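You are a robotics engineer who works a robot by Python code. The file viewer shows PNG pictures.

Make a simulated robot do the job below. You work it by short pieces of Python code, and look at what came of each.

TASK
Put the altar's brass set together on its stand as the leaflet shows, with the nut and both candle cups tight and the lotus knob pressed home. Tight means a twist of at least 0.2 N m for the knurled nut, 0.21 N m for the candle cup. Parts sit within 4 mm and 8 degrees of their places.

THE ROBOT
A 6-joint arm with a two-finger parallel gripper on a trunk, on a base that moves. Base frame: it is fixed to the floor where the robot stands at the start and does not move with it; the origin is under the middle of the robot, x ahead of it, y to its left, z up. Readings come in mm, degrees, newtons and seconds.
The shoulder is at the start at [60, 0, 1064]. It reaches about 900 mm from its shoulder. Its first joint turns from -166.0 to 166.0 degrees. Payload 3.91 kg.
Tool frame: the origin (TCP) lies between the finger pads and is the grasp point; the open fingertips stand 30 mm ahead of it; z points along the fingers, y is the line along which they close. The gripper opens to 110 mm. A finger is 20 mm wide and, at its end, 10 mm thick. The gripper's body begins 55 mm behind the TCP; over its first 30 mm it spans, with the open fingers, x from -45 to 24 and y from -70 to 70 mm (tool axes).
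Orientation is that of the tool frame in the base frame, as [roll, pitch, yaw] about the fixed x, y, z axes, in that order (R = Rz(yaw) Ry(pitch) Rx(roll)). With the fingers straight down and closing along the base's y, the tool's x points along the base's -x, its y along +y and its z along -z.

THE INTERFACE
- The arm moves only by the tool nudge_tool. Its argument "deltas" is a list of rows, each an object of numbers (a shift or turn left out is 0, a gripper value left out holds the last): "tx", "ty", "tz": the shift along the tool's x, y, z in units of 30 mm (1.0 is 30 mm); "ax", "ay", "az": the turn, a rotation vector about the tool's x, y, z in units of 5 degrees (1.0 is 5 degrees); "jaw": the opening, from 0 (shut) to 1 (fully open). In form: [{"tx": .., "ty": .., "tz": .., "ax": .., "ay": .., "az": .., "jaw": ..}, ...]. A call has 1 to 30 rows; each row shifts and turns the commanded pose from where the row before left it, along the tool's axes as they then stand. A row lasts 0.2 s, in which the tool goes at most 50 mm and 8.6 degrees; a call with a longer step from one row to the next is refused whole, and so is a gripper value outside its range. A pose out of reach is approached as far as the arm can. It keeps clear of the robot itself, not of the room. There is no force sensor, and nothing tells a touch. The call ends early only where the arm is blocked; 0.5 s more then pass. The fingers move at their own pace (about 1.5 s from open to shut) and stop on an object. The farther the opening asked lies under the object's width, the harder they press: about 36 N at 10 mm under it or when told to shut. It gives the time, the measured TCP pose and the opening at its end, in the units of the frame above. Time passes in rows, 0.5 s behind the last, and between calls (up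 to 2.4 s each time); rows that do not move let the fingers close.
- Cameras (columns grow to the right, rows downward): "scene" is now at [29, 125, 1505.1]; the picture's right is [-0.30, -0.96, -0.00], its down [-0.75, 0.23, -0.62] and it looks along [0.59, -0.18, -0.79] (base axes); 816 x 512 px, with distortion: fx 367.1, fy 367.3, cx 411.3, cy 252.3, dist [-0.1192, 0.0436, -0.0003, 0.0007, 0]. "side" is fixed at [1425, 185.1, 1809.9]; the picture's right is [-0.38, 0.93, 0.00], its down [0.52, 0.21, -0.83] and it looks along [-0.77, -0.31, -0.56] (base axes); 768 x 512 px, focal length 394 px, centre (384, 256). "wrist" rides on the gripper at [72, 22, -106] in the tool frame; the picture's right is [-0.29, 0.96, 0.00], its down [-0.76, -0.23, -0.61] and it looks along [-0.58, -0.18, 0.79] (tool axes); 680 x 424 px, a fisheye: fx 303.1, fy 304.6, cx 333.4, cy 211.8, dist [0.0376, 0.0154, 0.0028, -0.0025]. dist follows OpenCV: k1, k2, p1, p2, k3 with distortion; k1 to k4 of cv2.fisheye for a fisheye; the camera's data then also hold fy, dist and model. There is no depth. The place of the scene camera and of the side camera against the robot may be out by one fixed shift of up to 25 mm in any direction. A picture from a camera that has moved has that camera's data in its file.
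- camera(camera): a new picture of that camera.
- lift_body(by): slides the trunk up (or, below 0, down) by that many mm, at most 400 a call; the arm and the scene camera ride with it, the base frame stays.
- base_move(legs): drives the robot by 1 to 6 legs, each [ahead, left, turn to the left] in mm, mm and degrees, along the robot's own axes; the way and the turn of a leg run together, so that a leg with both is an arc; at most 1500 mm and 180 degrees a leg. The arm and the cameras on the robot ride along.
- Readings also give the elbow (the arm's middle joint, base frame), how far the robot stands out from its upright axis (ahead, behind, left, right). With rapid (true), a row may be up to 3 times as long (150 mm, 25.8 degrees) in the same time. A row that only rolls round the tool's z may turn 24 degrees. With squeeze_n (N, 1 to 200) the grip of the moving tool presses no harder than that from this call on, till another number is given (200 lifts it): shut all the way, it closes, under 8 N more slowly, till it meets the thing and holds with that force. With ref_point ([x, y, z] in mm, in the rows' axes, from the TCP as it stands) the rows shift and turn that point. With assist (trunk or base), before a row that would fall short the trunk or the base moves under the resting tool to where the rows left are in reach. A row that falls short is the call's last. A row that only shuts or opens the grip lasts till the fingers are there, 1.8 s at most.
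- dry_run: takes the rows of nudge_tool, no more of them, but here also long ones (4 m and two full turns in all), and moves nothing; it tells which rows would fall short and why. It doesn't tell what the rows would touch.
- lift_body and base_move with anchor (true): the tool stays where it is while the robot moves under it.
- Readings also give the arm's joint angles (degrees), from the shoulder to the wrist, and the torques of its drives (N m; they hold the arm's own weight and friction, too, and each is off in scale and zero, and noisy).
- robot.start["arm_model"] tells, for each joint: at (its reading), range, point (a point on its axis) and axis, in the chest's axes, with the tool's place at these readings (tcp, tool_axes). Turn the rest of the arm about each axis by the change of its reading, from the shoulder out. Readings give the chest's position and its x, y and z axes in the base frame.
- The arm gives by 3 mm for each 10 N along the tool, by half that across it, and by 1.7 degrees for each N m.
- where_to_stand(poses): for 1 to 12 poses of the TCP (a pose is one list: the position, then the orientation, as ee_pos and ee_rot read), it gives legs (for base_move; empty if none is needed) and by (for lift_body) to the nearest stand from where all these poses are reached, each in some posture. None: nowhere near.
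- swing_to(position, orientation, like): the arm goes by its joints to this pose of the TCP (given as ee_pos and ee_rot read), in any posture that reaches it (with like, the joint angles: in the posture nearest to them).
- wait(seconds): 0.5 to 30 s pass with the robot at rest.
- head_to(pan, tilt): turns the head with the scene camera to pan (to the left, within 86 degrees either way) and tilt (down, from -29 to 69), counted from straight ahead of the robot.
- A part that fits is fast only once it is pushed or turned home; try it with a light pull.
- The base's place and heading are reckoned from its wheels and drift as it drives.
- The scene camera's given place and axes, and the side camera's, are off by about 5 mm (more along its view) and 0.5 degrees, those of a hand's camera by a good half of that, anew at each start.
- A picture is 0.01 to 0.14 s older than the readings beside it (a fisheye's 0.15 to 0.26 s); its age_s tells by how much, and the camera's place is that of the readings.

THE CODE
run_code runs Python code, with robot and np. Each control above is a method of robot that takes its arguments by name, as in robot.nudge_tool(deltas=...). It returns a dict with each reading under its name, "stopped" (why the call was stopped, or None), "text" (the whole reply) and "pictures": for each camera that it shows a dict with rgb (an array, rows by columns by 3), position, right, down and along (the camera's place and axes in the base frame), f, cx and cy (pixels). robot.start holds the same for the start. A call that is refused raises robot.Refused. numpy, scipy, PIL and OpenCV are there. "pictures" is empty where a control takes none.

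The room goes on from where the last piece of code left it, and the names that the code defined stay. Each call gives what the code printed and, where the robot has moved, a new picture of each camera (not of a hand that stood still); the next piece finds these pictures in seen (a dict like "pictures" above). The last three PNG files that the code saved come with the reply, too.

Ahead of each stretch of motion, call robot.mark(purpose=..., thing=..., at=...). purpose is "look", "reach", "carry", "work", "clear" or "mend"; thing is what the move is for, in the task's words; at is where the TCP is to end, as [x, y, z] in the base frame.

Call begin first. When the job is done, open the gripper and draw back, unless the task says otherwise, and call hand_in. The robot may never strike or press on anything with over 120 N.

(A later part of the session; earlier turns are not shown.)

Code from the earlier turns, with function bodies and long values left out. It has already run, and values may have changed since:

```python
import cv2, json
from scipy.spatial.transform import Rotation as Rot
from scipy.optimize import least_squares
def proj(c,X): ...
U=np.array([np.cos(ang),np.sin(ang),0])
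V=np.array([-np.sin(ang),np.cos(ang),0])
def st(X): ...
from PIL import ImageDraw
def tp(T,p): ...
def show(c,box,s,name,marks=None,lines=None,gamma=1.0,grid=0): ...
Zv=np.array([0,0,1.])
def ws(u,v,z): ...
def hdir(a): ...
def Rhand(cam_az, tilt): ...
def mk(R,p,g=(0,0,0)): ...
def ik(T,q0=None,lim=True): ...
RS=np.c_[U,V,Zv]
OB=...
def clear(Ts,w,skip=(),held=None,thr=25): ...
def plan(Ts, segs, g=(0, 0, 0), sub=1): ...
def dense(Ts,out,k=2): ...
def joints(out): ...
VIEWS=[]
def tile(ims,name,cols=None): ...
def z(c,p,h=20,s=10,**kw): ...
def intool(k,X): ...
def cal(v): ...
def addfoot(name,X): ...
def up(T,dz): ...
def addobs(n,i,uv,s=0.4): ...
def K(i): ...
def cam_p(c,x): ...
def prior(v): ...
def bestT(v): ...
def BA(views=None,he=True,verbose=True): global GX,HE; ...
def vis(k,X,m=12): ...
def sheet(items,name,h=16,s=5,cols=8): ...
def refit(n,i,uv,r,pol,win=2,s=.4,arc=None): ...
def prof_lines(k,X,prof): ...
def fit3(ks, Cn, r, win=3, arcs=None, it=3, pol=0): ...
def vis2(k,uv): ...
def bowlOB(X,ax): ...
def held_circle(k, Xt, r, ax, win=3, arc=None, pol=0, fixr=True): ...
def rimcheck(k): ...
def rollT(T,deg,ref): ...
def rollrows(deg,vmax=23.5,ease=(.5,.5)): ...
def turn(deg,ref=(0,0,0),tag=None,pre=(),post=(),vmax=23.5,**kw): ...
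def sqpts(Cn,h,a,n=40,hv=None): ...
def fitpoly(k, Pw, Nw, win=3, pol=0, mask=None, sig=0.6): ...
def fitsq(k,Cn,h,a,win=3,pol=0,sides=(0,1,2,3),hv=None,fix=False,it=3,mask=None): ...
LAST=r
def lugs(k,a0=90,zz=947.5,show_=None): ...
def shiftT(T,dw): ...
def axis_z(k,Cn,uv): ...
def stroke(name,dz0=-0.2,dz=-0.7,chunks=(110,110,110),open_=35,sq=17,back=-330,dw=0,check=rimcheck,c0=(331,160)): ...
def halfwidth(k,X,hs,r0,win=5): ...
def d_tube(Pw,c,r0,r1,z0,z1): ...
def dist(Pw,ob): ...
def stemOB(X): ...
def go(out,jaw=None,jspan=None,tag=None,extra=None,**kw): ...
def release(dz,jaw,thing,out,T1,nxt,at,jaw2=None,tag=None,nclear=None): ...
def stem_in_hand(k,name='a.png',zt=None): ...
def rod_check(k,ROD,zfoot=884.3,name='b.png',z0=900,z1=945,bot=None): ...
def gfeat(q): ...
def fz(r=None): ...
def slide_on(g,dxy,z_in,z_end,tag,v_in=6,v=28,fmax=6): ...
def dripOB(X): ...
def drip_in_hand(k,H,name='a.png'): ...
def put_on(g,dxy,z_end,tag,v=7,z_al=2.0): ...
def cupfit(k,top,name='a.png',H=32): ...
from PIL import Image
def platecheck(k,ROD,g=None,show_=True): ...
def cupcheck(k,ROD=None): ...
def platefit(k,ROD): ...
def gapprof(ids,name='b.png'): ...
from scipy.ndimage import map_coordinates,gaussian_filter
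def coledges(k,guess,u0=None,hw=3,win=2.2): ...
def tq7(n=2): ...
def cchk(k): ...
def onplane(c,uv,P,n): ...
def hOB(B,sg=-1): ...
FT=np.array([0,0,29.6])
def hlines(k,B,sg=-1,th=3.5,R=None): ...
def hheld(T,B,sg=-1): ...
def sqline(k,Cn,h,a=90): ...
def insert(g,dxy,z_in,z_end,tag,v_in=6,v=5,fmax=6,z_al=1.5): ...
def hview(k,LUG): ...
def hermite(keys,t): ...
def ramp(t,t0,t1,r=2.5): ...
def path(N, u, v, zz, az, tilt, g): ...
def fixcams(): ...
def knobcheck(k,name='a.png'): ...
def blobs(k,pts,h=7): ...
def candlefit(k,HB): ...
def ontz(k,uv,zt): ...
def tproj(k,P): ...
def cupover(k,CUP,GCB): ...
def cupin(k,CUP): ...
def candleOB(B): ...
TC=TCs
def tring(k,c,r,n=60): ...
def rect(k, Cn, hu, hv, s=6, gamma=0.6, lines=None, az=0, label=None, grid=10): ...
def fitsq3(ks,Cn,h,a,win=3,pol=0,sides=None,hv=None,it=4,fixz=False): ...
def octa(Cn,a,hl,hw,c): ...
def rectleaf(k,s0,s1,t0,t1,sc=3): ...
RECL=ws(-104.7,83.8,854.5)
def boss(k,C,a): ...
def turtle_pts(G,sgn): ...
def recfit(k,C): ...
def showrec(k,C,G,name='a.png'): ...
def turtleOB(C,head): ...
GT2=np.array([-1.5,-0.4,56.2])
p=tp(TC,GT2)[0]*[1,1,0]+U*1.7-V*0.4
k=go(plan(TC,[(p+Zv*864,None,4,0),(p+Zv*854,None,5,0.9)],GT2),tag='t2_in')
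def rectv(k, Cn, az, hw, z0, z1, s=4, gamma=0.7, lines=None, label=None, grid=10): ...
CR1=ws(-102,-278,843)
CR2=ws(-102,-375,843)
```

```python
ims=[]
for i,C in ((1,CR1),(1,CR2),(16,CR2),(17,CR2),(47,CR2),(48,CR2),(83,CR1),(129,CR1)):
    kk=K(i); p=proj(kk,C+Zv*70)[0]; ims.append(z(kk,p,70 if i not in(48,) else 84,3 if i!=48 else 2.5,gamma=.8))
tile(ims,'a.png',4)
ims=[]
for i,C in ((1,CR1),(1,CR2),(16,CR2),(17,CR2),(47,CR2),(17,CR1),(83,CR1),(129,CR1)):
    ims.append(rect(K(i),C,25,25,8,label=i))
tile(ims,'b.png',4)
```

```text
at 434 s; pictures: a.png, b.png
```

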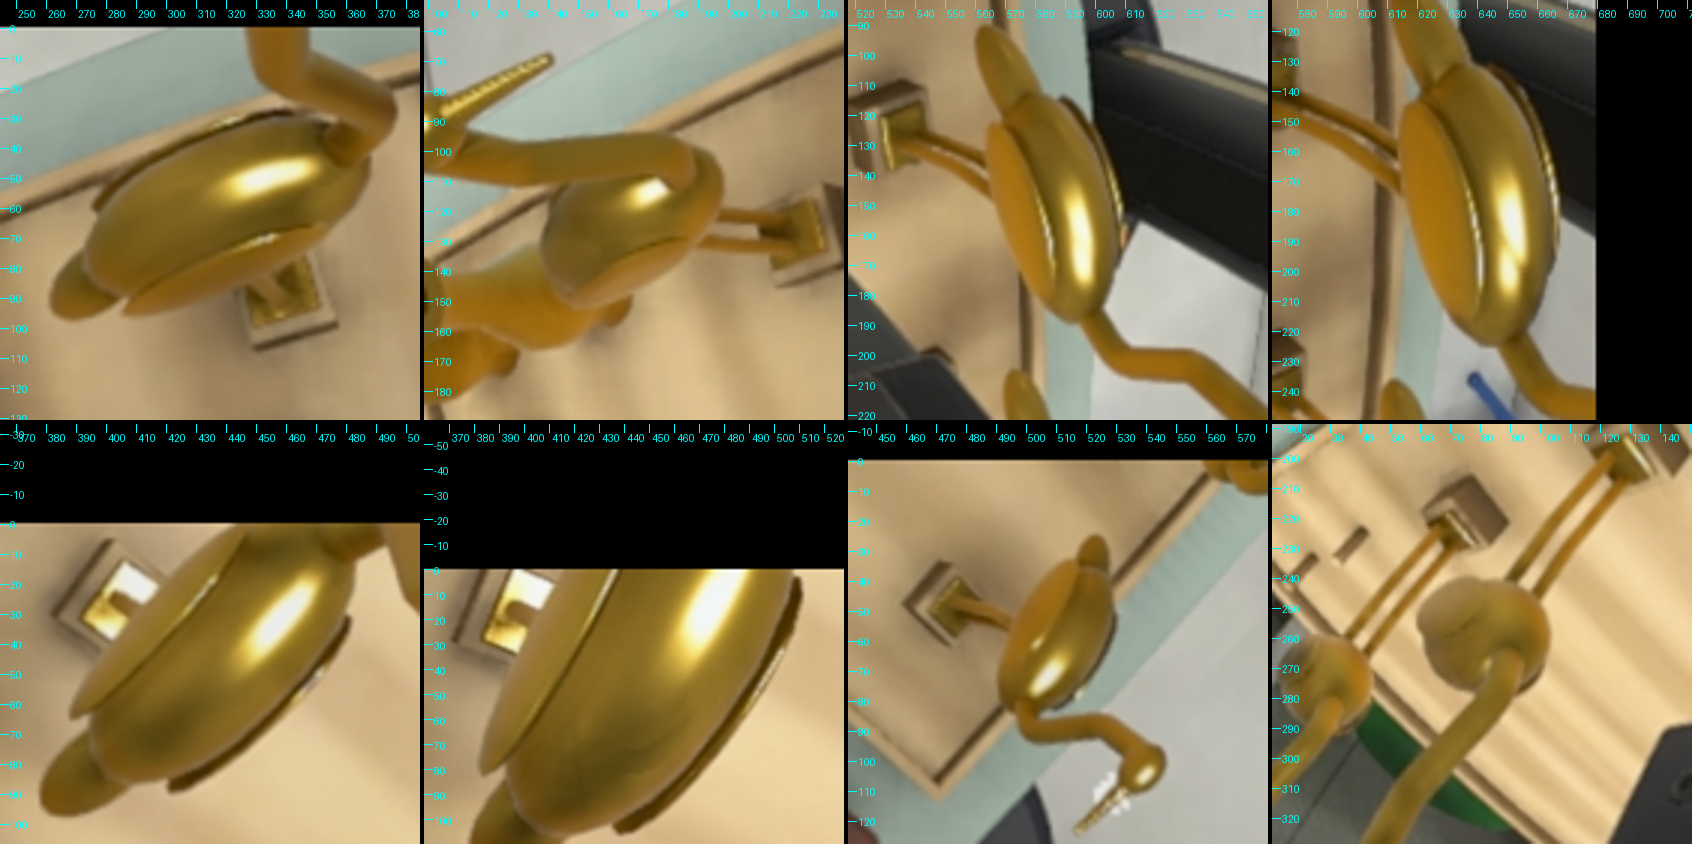

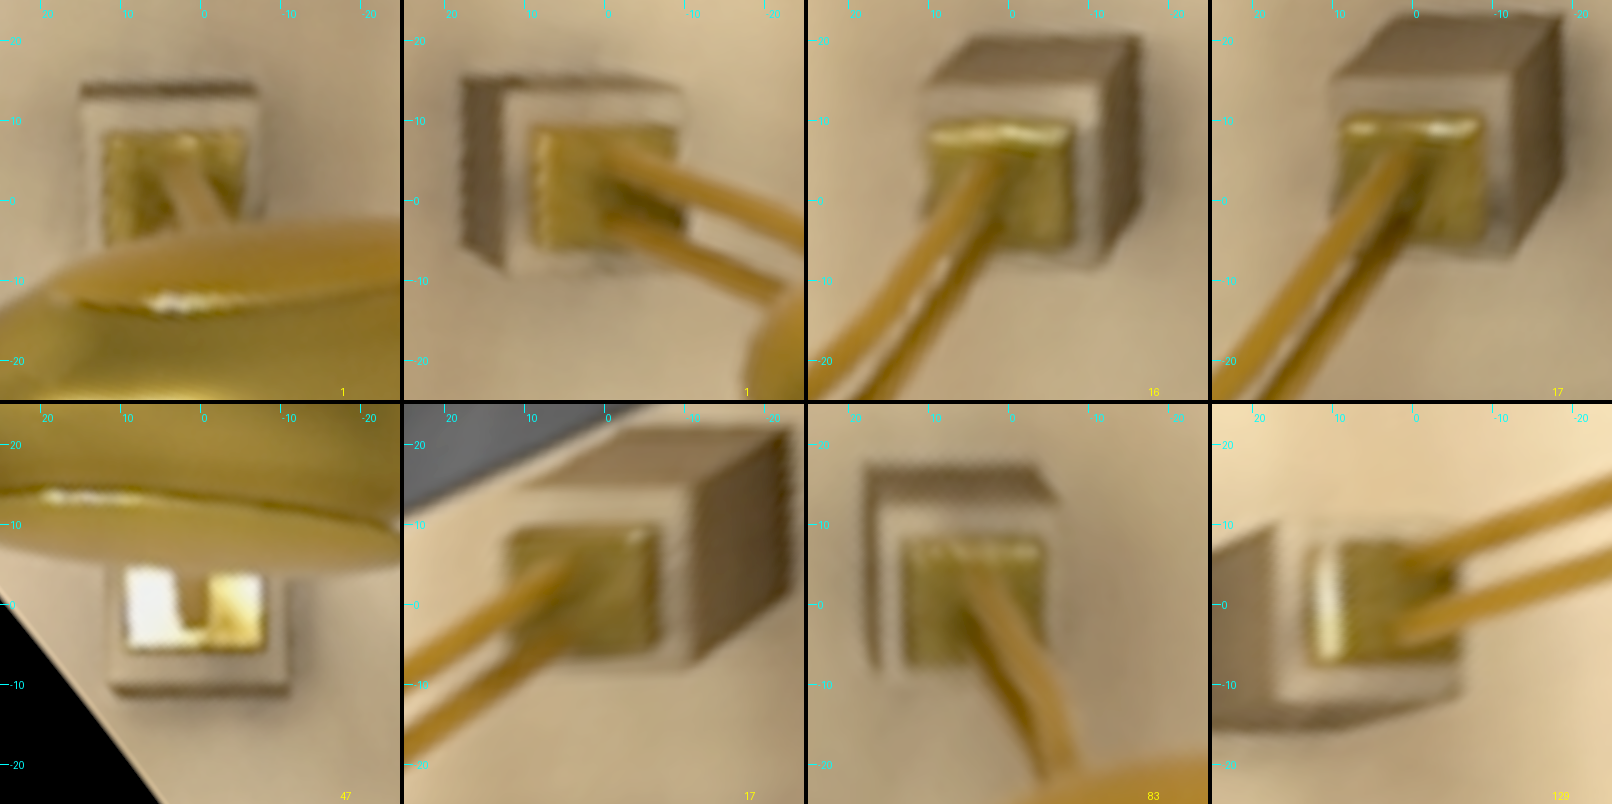

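```python
def ell_sil(C,M,o,n=72):
    # ellipsoid C + M*unit sphere seen from o: contour points
    q=np.linalg.solve(M,o-C); d=np.linalg.norm(q); e=q/d; a=np.cross(e,[0.3,0.5,0.81]); a/=np.linalg.norm(a); b=np.cross(e,a); t=np.linspace(0,2*np.pi,n,endpoint=False)
    S=e/d+np.sqrt(1-1/d**2)*(np.cos(t)[:,None]*a+np.sin(t)[:,None]*b); return C+S@M.T
def ell_hit(C,M,o,P,grow=1.0):
    Mi=np.linalg.inv(M*grow); q=Mi@(o-C); D=(P-o)@Mi.T; D/=np.linalg.norm(D,axis=1)[:,None]; return np.linalg.norm(np.cross(q,D),axis=1)<1
Ry=lambda a:Rot.from_euler('y',-a,degrees=True).as_matrix()
# crane frame: x ahead, y left, z up; origin at the foot plate's top centre
CP=dict(bx=-1,bz=71,ba=28,bb=12,bc=15,bp=20, wx=-4,wy=10.5,wz=72,wa=23,wb=3.2,wc=11,wp=24, tx=-30,tz=56,ta=15,tb=5.5,tc=5,tp=35, hx=21,hz=144,ha=7,hb=5,hc=5)
def cr_ells(P):
    E=[([P['bx'],0,P['bz']],Ry(P['bp'])@np.diag([P['ba'],P['bb'],P['bc']]))]
    for s in (1,-1): E.append(([P['wx'],s*P['wy'],P['wz']],Ry(P['wp'])@np.diag([P['wa'],P['wb'],P['wc']])))
    E.append(([P['tx'],0,P['tz']],Ry(P['tp'])@np.diag([P['ta'],P['tb'],P['tc']])))
    E.append(([P['hx'],0,P['hz']],np.diag([P['ha'],P['hb'],P['hc']])))
    return [(np.array(c,float),M) for c,M in E]
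def crT(F,az):
    T=np.eye(4); T[:3,0]=hdir(az); T[:3,1]=hdir(az+90); T[:3,2]=Zv; T[:3,3]=F; return T
def cr_lines(k,T,P=None,tenon=None):
    P=P or CP; o=np.array(k['position']); L=[]
    for c,M in cr_ells(P):
        S=ell_sil(tp(T,c)[0],T[:3,:3]@M,o); L.append(proj(k,np.r_[S,S[:1]]))
    L.append(proj(k,tp(T,np.array([[8.7,7.5,0],[-8.7,7.5,0],[-8.7,-7.5,0],[8.7,-7.5,0],[8.7,7.5,0]]))))
    return L
F1=ws(-101,-274.2,843.5); F2=ws(-100.3,-374.4,843.5)
SEL=((1,F1),(1,F2),(16,F2),(17,F2),(47,F2),(48,F2),(83,F1),(129,F1))
def showcr():
    ims=[]
    for i,F in SEL:
        kk=K(i); p=proj(kk,F+Zv*70)[0]; ims.append(z(kk,p,70 if i not in(48,) else 84,3 if i!=48 else 2.5,gamma=.8,lines=cr_lines(kk,crT(F,90))))
    tile(ims,'a.png',4)
showcr()
```

```text
at 434 s; pictures: a.png
```

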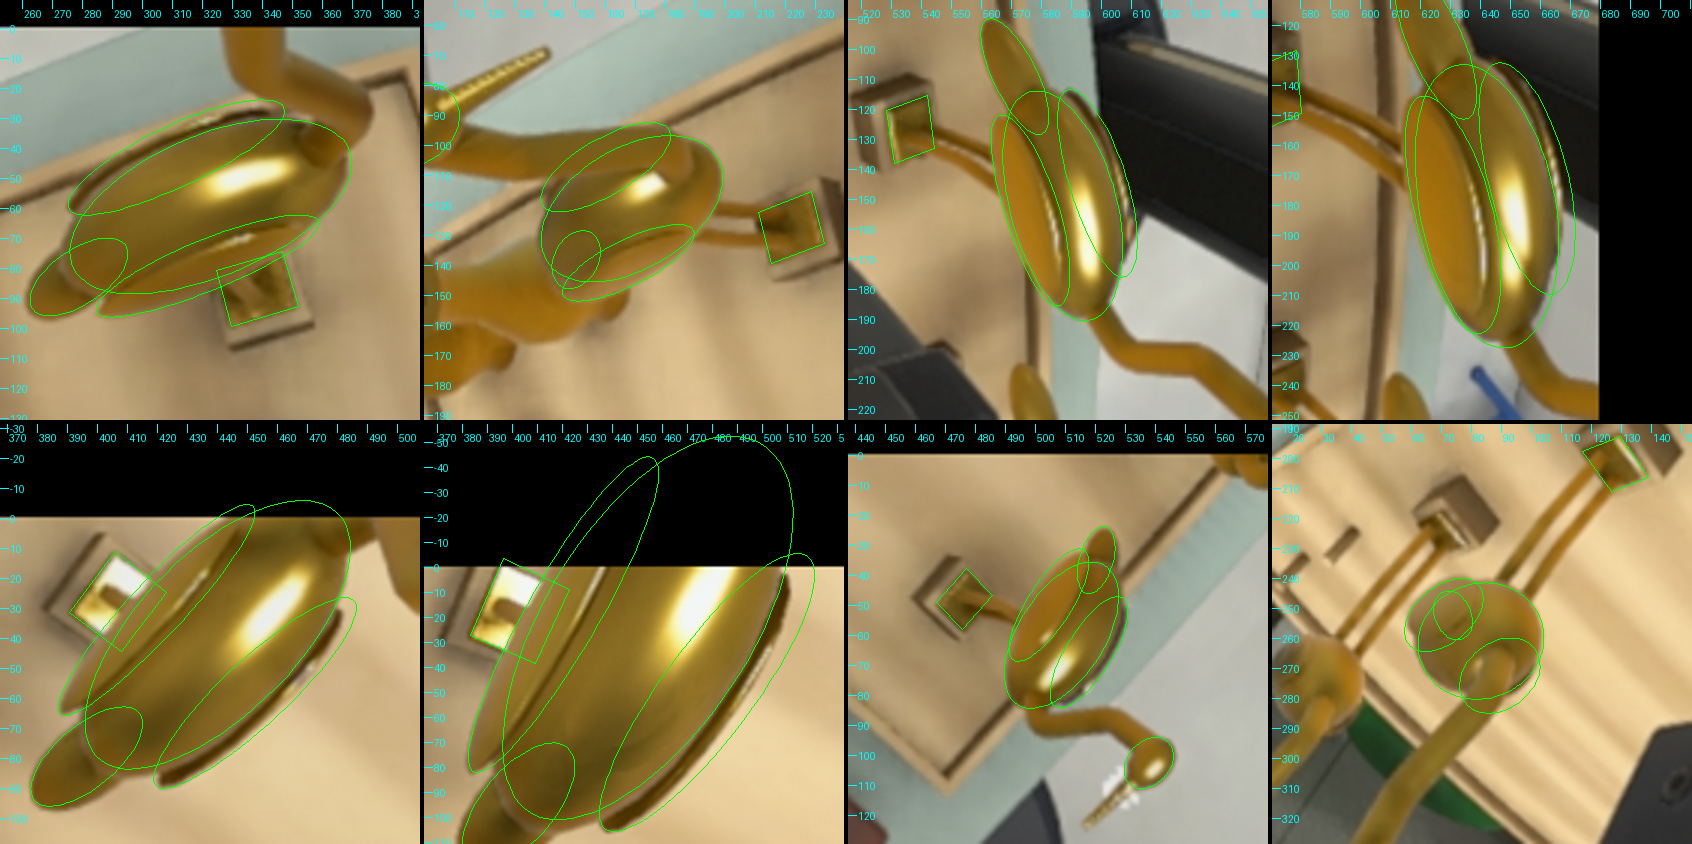

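```python
def sil_edges(k,T,P,win=4,mask=None,sig=.6):
    o=np.array(k['position']); E=[(tp(T,c)[0],T[:3,:3]@M) for c,M in cr_ells(P)]
    img=gaussian_filter(np.sqrt(k['rgb'].astype(float)+4),(sig,sig,0)); res=[]
    for j,(c,M) in enumerate(E):
        S=ell_sil(c,M,o); m=np.ones(len(S),bool)
        for jj,(c2,M2) in enumerate(E):
            if jj!=j: m&=~ell_hit(c2,M2,o,S,1.03)
        p=proj(k,S); t=np.roll(p,-1,0)-np.roll(p,1,0); t/=np.linalg.norm(t,axis=1)[:,None]; nn=np.c_[t[:,1],-t[:,0]]
        m&=(p[:,0]>6)&(p[:,0]<673)&(p[:,1]>6)&(p[:,1]<418)&np.array([vis2(k,q) for q in p])
        if mask is not None: m&=mask(p)
        s=np.arange(-win,win+.01,.15); Q=p[:,None,:]+nn[:,None,:]*s[None,:,None]
        smp=lambda Q:np.stack([map_coordinates(img[:,:,c_],[Q[...,1],Q[...,0]],order=1,mode='nearest') for c_ in range(3)],-1)
        Gm=np.linalg.norm(smp(Q+.6*nn[:,None,:])-smp(Q-.6*nn[:,None,:]),axis=2); i=Gm.argmax(1); m&=(i>0)&(i<len(s)-1)&(Gm.max(1)>.6)
        res.append((np.where(m)[0],(p+nn*s[i][:,None])[m],nn[m]))
    return res
def sil_res(k,T,P,ed,sh=0):
    o=np.array(k['position']); r=[]
    for (c,M),(idx,e,nn) in zip(cr_ells(P),ed):
        if len(idx):
            p=proj(k,ell_sil(tp(T,c)[0],T[:3,:3]@M,o))+sh; t=np.roll(p,-1,0)-np.roll(p,1,0); t/=np.linalg.norm(t,axis=1)[:,None]
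            i=((e[:,None]-p[None])**2).sum(2).argmin(1); d=e-p[i]; r.append(d[:,0]*t[i,1]-d[:,1]*t[i,0])
    return np.concatenate(r) if r else np.zeros(0)
keys=list(CP); x0=np.array([CP[q] for q in keys],float); x=np.r_[x0,np.zeros(2*len(SEL))]
for it in range(4):
    P=dict(zip(keys,x)); ED=[sil_edges(K(i),crT(F,90),P,5 if it<2 else 3) for i,F in SEL]
    def f(y):
        P=dict(zip(keys,y)); return np.concatenate([sil_res(K(i),crT(F,90),P,ed,y[len(keys)+2*j:len(keys)+2*j+2]) for j,((i,F),ed) in enumerate(zip(SEL,ED))]+[(y[:len(keys)]-x0)*.15,y[len(keys):]*.8])
    s=least_squares(f,x,loss='soft_l1',f_scale=.5,max_nfev=15); x=s.x
CP=dict(zip(keys,x[:len(keys)].round(2))); print({a:float(b) for a,b in CP.items()}); print(x[len(keys):].round(1),np.median(np.abs(s.fun)))
showcr()
```

```text
{'bx': -2.2, 'bz': 70.4, 'ba': 28.43, 'bb': 12.49, 'bc': 14.62, 'bp': 18.53, 'wx': -5.03, 'wy': 10.59, 'wz': 70.3, 'wa': 21.5, 'wb': 2.34, 'wc': 9.93, 'wp': 21.73, 'tx': -30.56, 'tz': 56.86, 'ta': 14.81, 'tb': 6.45, 'tc': 5.23, 'tp': 36.62, 'hx': 20.0, 'hz': 142.47, 'ha': 7.08, 'hb': 4.76, 'hc': 5.54}
[-0.5 -0.2 -0.5 -0.   0.2  0.2 -0.7 -0.4  0.6  0.  -1.   0.8  0.5  1.2 -0.7 -1. ] 0.28829967667192
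at 434 s; pictures: a.png
```

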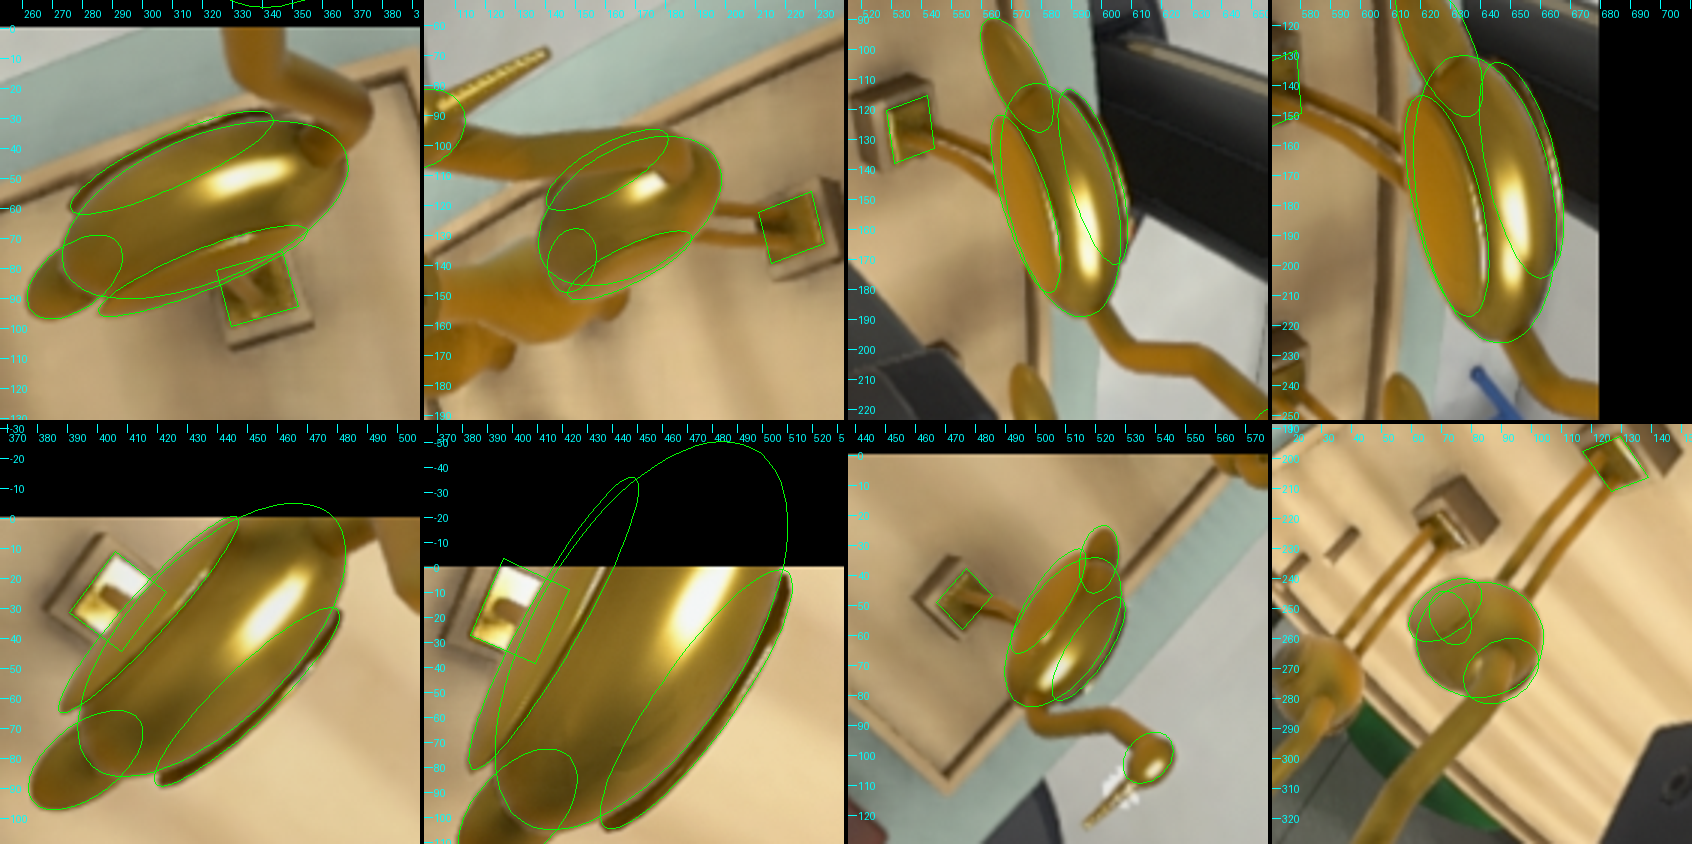

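```python
GW=np.array([0,-0.4,17.])   # where the wings' apex is to sit in the tool
WAP=np.array([-3.5,0,70.4])
NECK=np.array([[20,0,82],[27,0,95],[17,0,118],[20,0,141]],float)
def craneOB(F,az):
    T=crT(F,az); f=lambda p:tp(T,np.array(p,float))[0]
    return [('cap',f([-17,0,65]),f([13,0,75]),13.5),('cap',f([-20,0,64]),f([-39,0,50]),6)]+[('cap',f(a),f(b),4.2) for a,b in zip(NECK[:-1],NECK[1:])]+[('cap',f([18,0,142.5]),f([23,0,142.5]),5.8),('cap',f([23,0,142.5]),f([44,0,141]),2.5),('cap',f([0,0,0]),f([0,0,60]),6),('cap',f([0,0,-6]),f([0,0,-5]),13)]
def crane_pts():
    P=[]
    for c,M in cr_ells(CP):
        q=np.random.RandomState(0).randn(40,3); q/=np.linalg.norm(q,axis=1)[:,None]; P.append(c+q@M.T)
    P.append([[44,0,141],[31,0,95],[0,0,30]]+[[a*8.7,b*7.5,0] for a in(1,-1) for b in (1,-1)]+[[a*5.5,b*5.5,-16] for a in(1,-1) for b in (1,-1)]); return np.vstack(P)
OB['crane1']=craneOB(F1,90); OB['crane2']=craneOB(F2,90); OB['tL']=turtleOB(RECL+U*.7-V*.3,270)
SOCKL=ws(-103.9,83.4,890.5); SOCKR=ws(-104.5,-86.1,890.5)
CAMT=np.linalg.inv(K(134)['T'])
def fakecam(T):
    k0=K(134); M=T@CAMT; kk=dict(k0); kk['T']=T; kk['position']=tp(M,k0['position'])[0]
    for q in ('right','down','along'): kk[q]=M[:3,:3]@k0[q]
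    return kk
ims=[]
for th in (22,28,35):
    Rp=Rhand(270,-th); Tp=mk(Rp,tp(crT(F2,90),WAP)[0],GW); Tp1=mk(Rp,tp(crT(F1,90),WAP)[0],GW)
    Tl=mk(Rhand(90,-th),tp(crT(SOCKL+Zv*2.5,270),WAP)[0],GW); Tr=mk(Rp,tp(crT(SOCKR+Zv*2.5,90),WAP)[0],GW)
    print(th,'z axis',(RS.T@Rp[:,2]).round(2),'x',(RS.T@Rp[:,0]).round(2))
    for nm,T in (('pick2',Tp),('pick1',Tp1),('L',Tl),('R',Tr)):
        q0=np.array(LAST['joint angles']); q0[6]=-130 if nm!='L' else 110; q0[0]=30 if nm!='L' else -30
        q,e=ik(T,q0,lim=False); print('  ',nm,q.round(0),e,clear(T,26,thr=45,skip=(('fing','crane2'),('fing','crane1'))+(('crane2',) if nm!='pick2' else ())+(('crane1',) if nm in 'LR' else ())))
    Tc=crT(SOCKL+Zv*20,270); kk=fakecam(mk(Rhand(90,-th),tp(Tc,WAP)[0],GW))
    ims.append(show(kk,(230,0,430,240),2.6,None,lines=cr_lines(kk,Tc)+[(proj(kk,sqpts(SOCKL,6.3,0)),1),(proj(kk,sqpts(SOCKL+Zv*4,5.5,0)),2)]))
tile(ims,'a.png')
```

```text
22 z axis [ 0.    0.37 -0.93] x [-0.   -0.93 -0.37]
   pick2 [  49.   54.    0.   64.   15.   79. -144.] 0.0 {('body', 'crane2'): (7.6, 0)}
   pick1 [  42.   45.    0.   82.   18.   69. -140.] 0.0 {('body', 'crane1'): (7.6, 0)}
   L [-30.  32.   0.  94. -21.  67. 130.] 0.0 {('body', 'rodL'): (42.0, 0), ('body', 'cupL'): (23.8, 0), ('body', 'hL'): (43.0, 0), ('body', 'candleL'): (28.4, 0)}
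   R [  21.   27.    0.  101.   24.   62. -123.] 0.0 {('body', 'rodR'): (44.0, 0), ('body', 'cupR'): (25.7, 0), ('body', 'hR'): (44.5, 0), ('body', 'candleR'): (30.4, 0)}
28 z axis [ 0.    0.47 -0.88] x [-0.   -0.88 -0.47]
   pick2 [  51.   57.    0.   60.   18.   86. -145.] 0.0 {('body', 'crane2'): (14.2, 0)}
   pick1 [  43.   47.    0.   79.   21.   75. -142.] 0.0 {('body', 'crane1'): (14.2, 0)}
   L [-32.  34.   0.  92. -25.  71. 134.] 0.0 {('body', 'rodL'): (38.3, 0), ('body', 'dripL'): (40.1, 0), ('body', 'cupL'): (22.6, 0), ('body', 'hL'): (44.3, 0), ('body', 'candleL'): (28.4, 0)}
   R [  23.   29.    0.  100.   28.   65. -128.] 0.0 {('body', 'rodR'): (40.6, 0), ('body', 'dripR'): (41.4, 0), ('body', 'cupR'): (24.8, 0), ('body', 'candleR'): (30.4, 0)}
35 z axis [ 0.    0.57 -0.82] x [-0.   -0.82 -0.57]
   pick2 [  52.   61.    0.   55.   21.   93. -146.] 0.0 {('body', 'crane2'): (23.1, 0)}
   pick1 [  45.   51.    0.   75.   24.   81. -145.] 0.0 {('body', 'crane1'): (23.1, 0)}
   L [-35.  37.   0.  90. -29.  76. 138.] 0.0 {('body', 'rodL'): (35.4, 0), ('body', 'dripL'): (34.7, 0), ('body', 'cupL'): (22.6, 0), ('body', 'candleL'): (28.4, 0)}
   R [  26.   32.    0.   99.   33.   70. -134.] 0.0 {('body', 'rodR'): (38.0, 0), ('body', 'dripR'): (36.4, 0), ('body', 'cupR'): (24.8, 0), ('body', 'candleR'): (30.4, 0)}
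at 434 s; pictures: a.png
```

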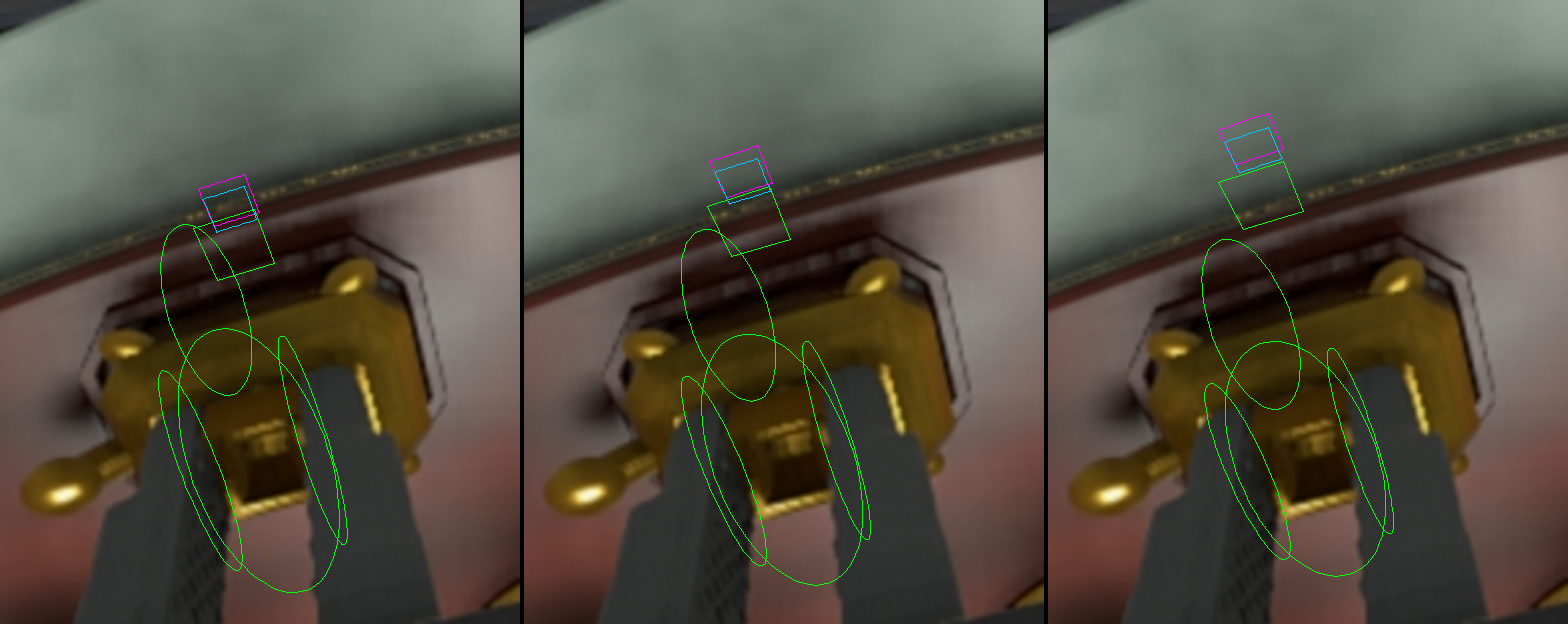

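```python
TH=30; Rcp=Rhand(270,-TH); Rcl=Rhand(90,-TH)
Tg2=mk(Rcp,tp(crT(F2,90),WAP)[0],GW); Tpre=mk(Rcp,tp(crT(F2,90),WAP)[0],GW+[0,0,26])
pe=st(tp(Tpre,FT)[0]); print(pe)
T1=TC.copy(); T1[2,3]-=0.6
p0=tp(T1,FT)[0]
out=plan(T1,[(p0*[1,1,0]+Zv*925,None,20,0),(ws(-122,-190,1022),Rhand(235,-14),44,3.3),(ws(-104,-405,1022),Rcp,42,2.5),(ws(*pe),None,22,3.0)],FT)
print(len(out)); print(np.array([st(tp(T,FT)[0]) for T in out]).round(0))
print(joints(out)); print(clear(dense(T1,out,3),42,thr=45))
```

```text
[-100.7 -384.6  925.5]
20
[[-104.   84.  884.]
 [-105.   79.  899.]
 [-106.   59.  924.]
 [-108.   25.  945.]
 [-111.  -14.  960.]
 [-113.  -52.  973.]
 [-116.  -90.  987.]
 [-118. -128. 1000.]
 [-120. -167. 1013.]
 [-120. -207. 1020.]
 [-117. -248. 1022.]
 [-114. -290. 1022.]
 [-110. -332. 1022.]
 [-107. -371. 1018.]
 [-104. -393. 1005.]
 [-103. -397.  984.]
 [-102. -393.  963.]
 [-101. -388.  943.]
 [-101. -386.  930.]
 [-101. -385.  926.]]
('qmin', array([ -18.44,   15.06,    0.  ,   49.26,    0.09,   43.36, -144.9 ]), 'qmax', array([ 52.81,  57.53,   0.  , 108.08,  18.88, 100.92,  19.23]), 'end', array([  51.91,   57.53,    0.  ,   54.89,   18.17,   91.86, -144.9 ]), 'step', array([ 7.87,  7.68,  0.  , 11.42,  2.96,  8.13, 17.06]))
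{('fing', 'stand'): (27.1, 0), ('fing', 'tL'): (0.8, 0), ('body', 'bowlC'): (38.1, 0), ('body', 'dripL'): (36.1, 0), ('body', 'lidC'): (36.7, 3), ('fing', 'bowlC'): (40.4, 11), ('fing', 'crane1'): (25.8, 31), ('fing', 'crane2'): (10.1, 59), ('body', 'crane2'): (41.5, 59)}
at 434 s; pictures: none, as the robot has not moved
```

```python
out=plan(T1,[(p0*[1,1,0]+Zv*928,None,19,0),(ws(-122,-190,1024),Rhand(235,-14),40,3.0),(ws(-104,-405,1024),Rcp,36,2.5),(ws(*pe),None,22,3.2)],FT)
print(len(out),joints(out)[-1],clear(dense(T1,out,3),42,thr=30))
k=release(0.6,34,'turtle',out,T1,'crane',Tg2[:3,3],jaw2=42,nclear=5,tag='cr2_pre')
tile([z(k,(331,120),110,4,gamma=.8,lines=cr_lines(k,crT(F2,90)))],'a.png')
```

```text
22 [ 7.62  6.73  0.    9.77  2.86  7.1  16.51] {('fing', 'stand'): (26.8, 0), ('fing', 'tL'): (0.6, 0), ('fing', 'crane1'): (28.3, 34), ('fing', 'crane2'): (10.1, 65)}
t 435.2 stopped None w 34.5 err ([-1.2, 0.44, -0.2], [-0.4, 0.3, 0.4]) q [-18.9, 33.9, 0.0, 103.6, -0.4, 42.9, 19.6] tq [0.42, -13.41, -0.09, -4.2, 0.12, -0.1, 0.14] chest [185.2, -83.9, 1063.4]
t 440.6 stopped None w 41.6 err ([1.92, 0.55, 0.76], [0.1, 0.09, 0.45]) q [51.7, 57.1, 0.0, 55.5, 18.1, 91.7, -145.1] tq [0.59, -21.46, -0.08, -6.07, 0.53, 0.36, 0.11] chest [185.6, -85.6, 1063.7]
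 view 135 cr2_pre cam-cmd ([1.08, 2.19, 1.93], [0.23, -0.02, 0.41])
at 441 s; pictures: scene, wrist, side, a.png
```

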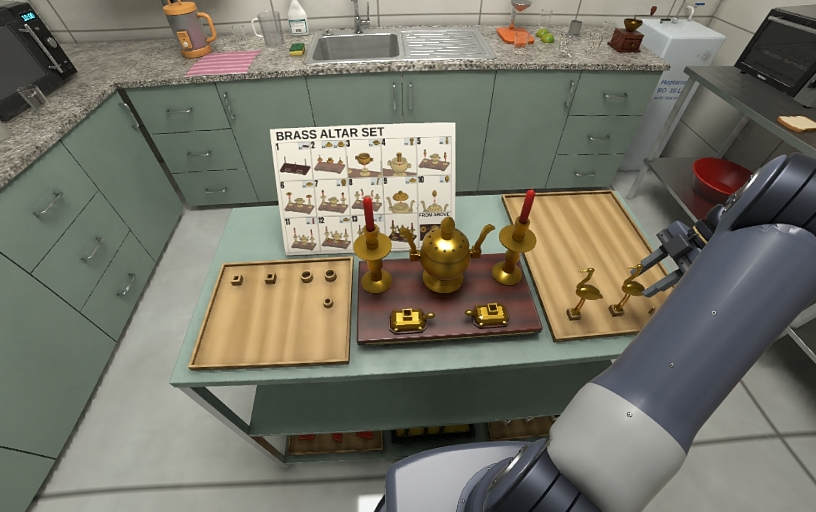

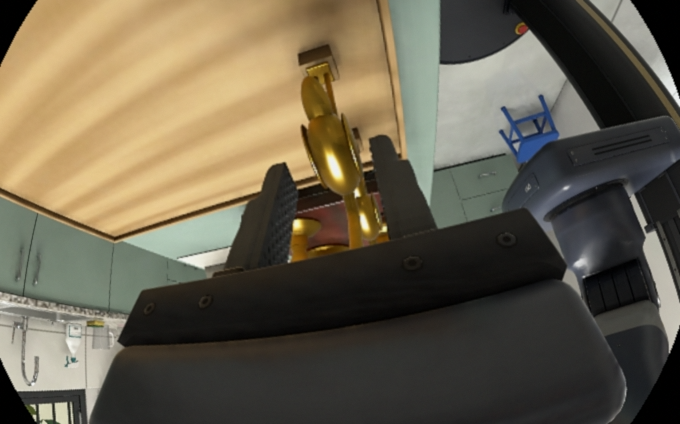

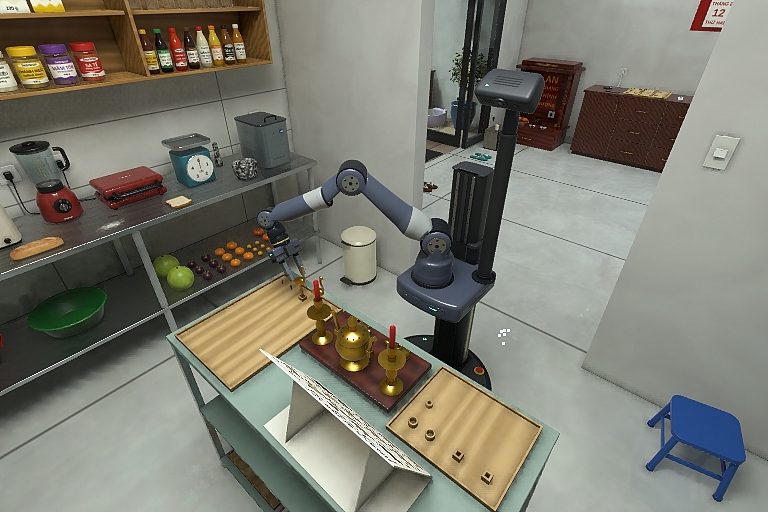

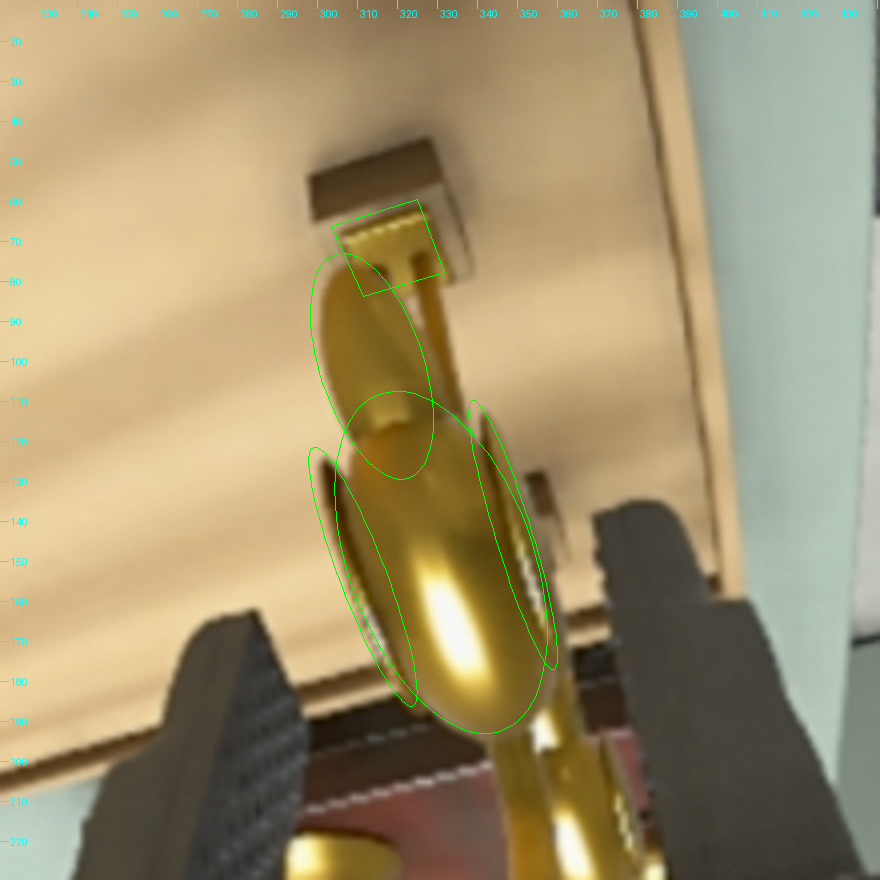

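```python
def crfit(k,T0,free=(0,1),mask=None,win=5,pri=.15):
    x=np.zeros(6); W=tp(T0,WAP)[0]
    def mkT(y):
        T=T0.copy(); Rr=Rot.from_rotvec(T0[:3,:3]@np.radians(y[3:])).as_matrix(); T[:3,:3]=Rr@T0[:3,:3]; T[:3,3]=W+Rr@(T0[:3,3]-W)+T0[:3,:3]@y[:3]; return T
    free=list(free)
    for it in range(4):
        ed=sil_edges(k,mkT(x),CP,win if it<2 else 3,mask)
        def f(yy):
            y=np.zeros(6); y[free]=yy; return np.r_[sil_res(k,mkT(y),CP,ed),yy*pri]
        s=least_squares(f,x[free],loss='soft_l1',f_scale=.5); x[free]=s.x
    T=mkT(x); print('crfit',x.round(2),'mad %.2f n %d'%(np.median(np.abs(s.fun)),len(s.fun)),'foot',st(T[:3,3]).round(1),'apex in tool',intool(k,tp(T,WAP)[0]).round(2)); return T
Tc2=crfit(k,crT(F2,90),(0,1))
tile([z(k,(331,120),90,5,gamma=.8,lines=cr_lines(k,Tc2))],'a.png')
```

```text
crfit [2.39 0.88 0.   0.   0.   0.  ] mad 0.99 n 144 foot [-101.2 -372.   843.5] apex in tool [-1.26  1.27 44.97]
at 441 s; pictures: a.png
```

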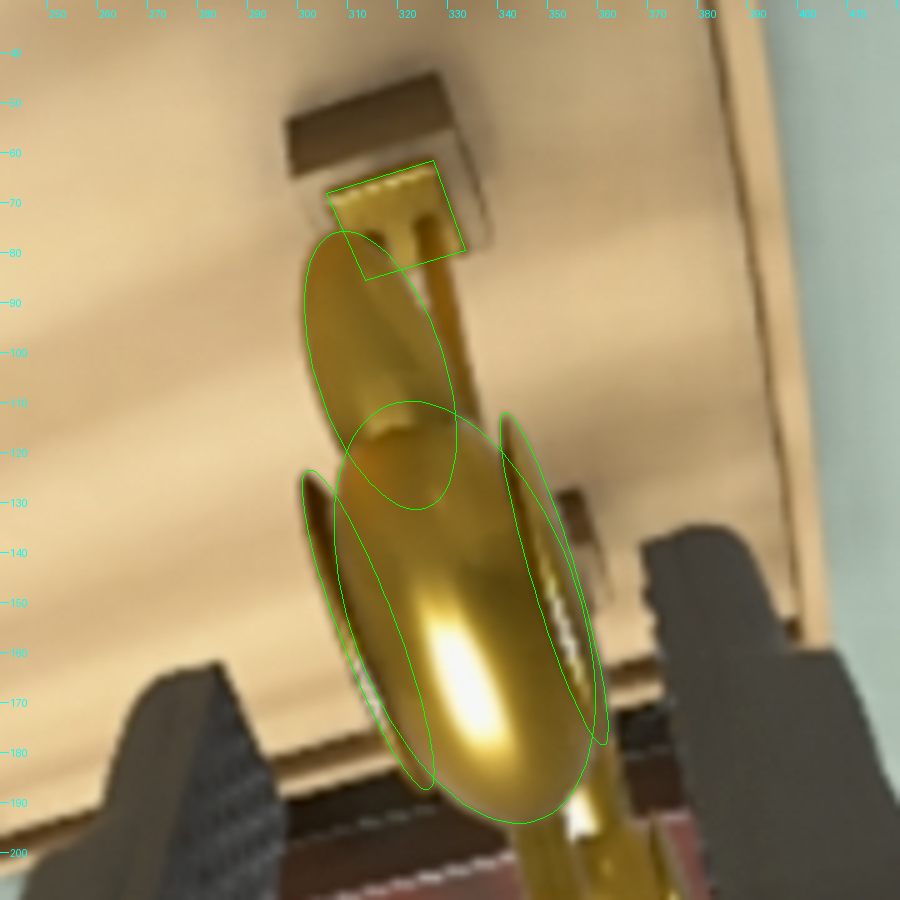

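```python
off=k['T'][:3,3]-TC[:3,3]
tg=tp(Tc2,WAP)[0]+U*0.15-0.7*off
Rg=Rhand(269.7,-TH)
robot.mark(purpose='reach',thing='crane',at=mk(Rg,tg,GW)[:3,3].tolist())
k=go(plan(TC,[(tg,Rg,11,0)],GW),tag='cr2_grip',extra=[{},{'jaw':0},{}],squeeze_n=36)
print(fz())
Tc2g=crfit(k,Tc2,(0,1),mask=lambda p:p[:,1]<138)
tile([z(k,(331,130),90,5,gamma=.8,lines=cr_lines(k,Tc2g)),z(k,(325,80),30,15,gamma=.8)],'a.png')
```

```text
t 442.9 stopped None w 24.7 err ([1.64, 0.72, 1.28], [-0.2, 0.09, 0.35]) q [50.8, 57.0, 0.0, 60.0, 18.3, 87.0, -145.4] tq [0.8, -20.55, 0.13, -6.52, 0.41, 0.38, 0.11] chest [185.6, -85.6, 1063.7]
 view 136 cr2_grip cam-cmd ([0.96, 0.96, 1.6], [-0.23, 0.03, 0.43])
1.5
crfit [-2.95 -0.18  0.    0.    0.    0.  ] mad 0.43 n 58 foot [-101.  -375.   843.5] apex in tool [ 2.51 -0.29 15.92]
at 443 s; pictures: scene, wrist, side, a.png
```

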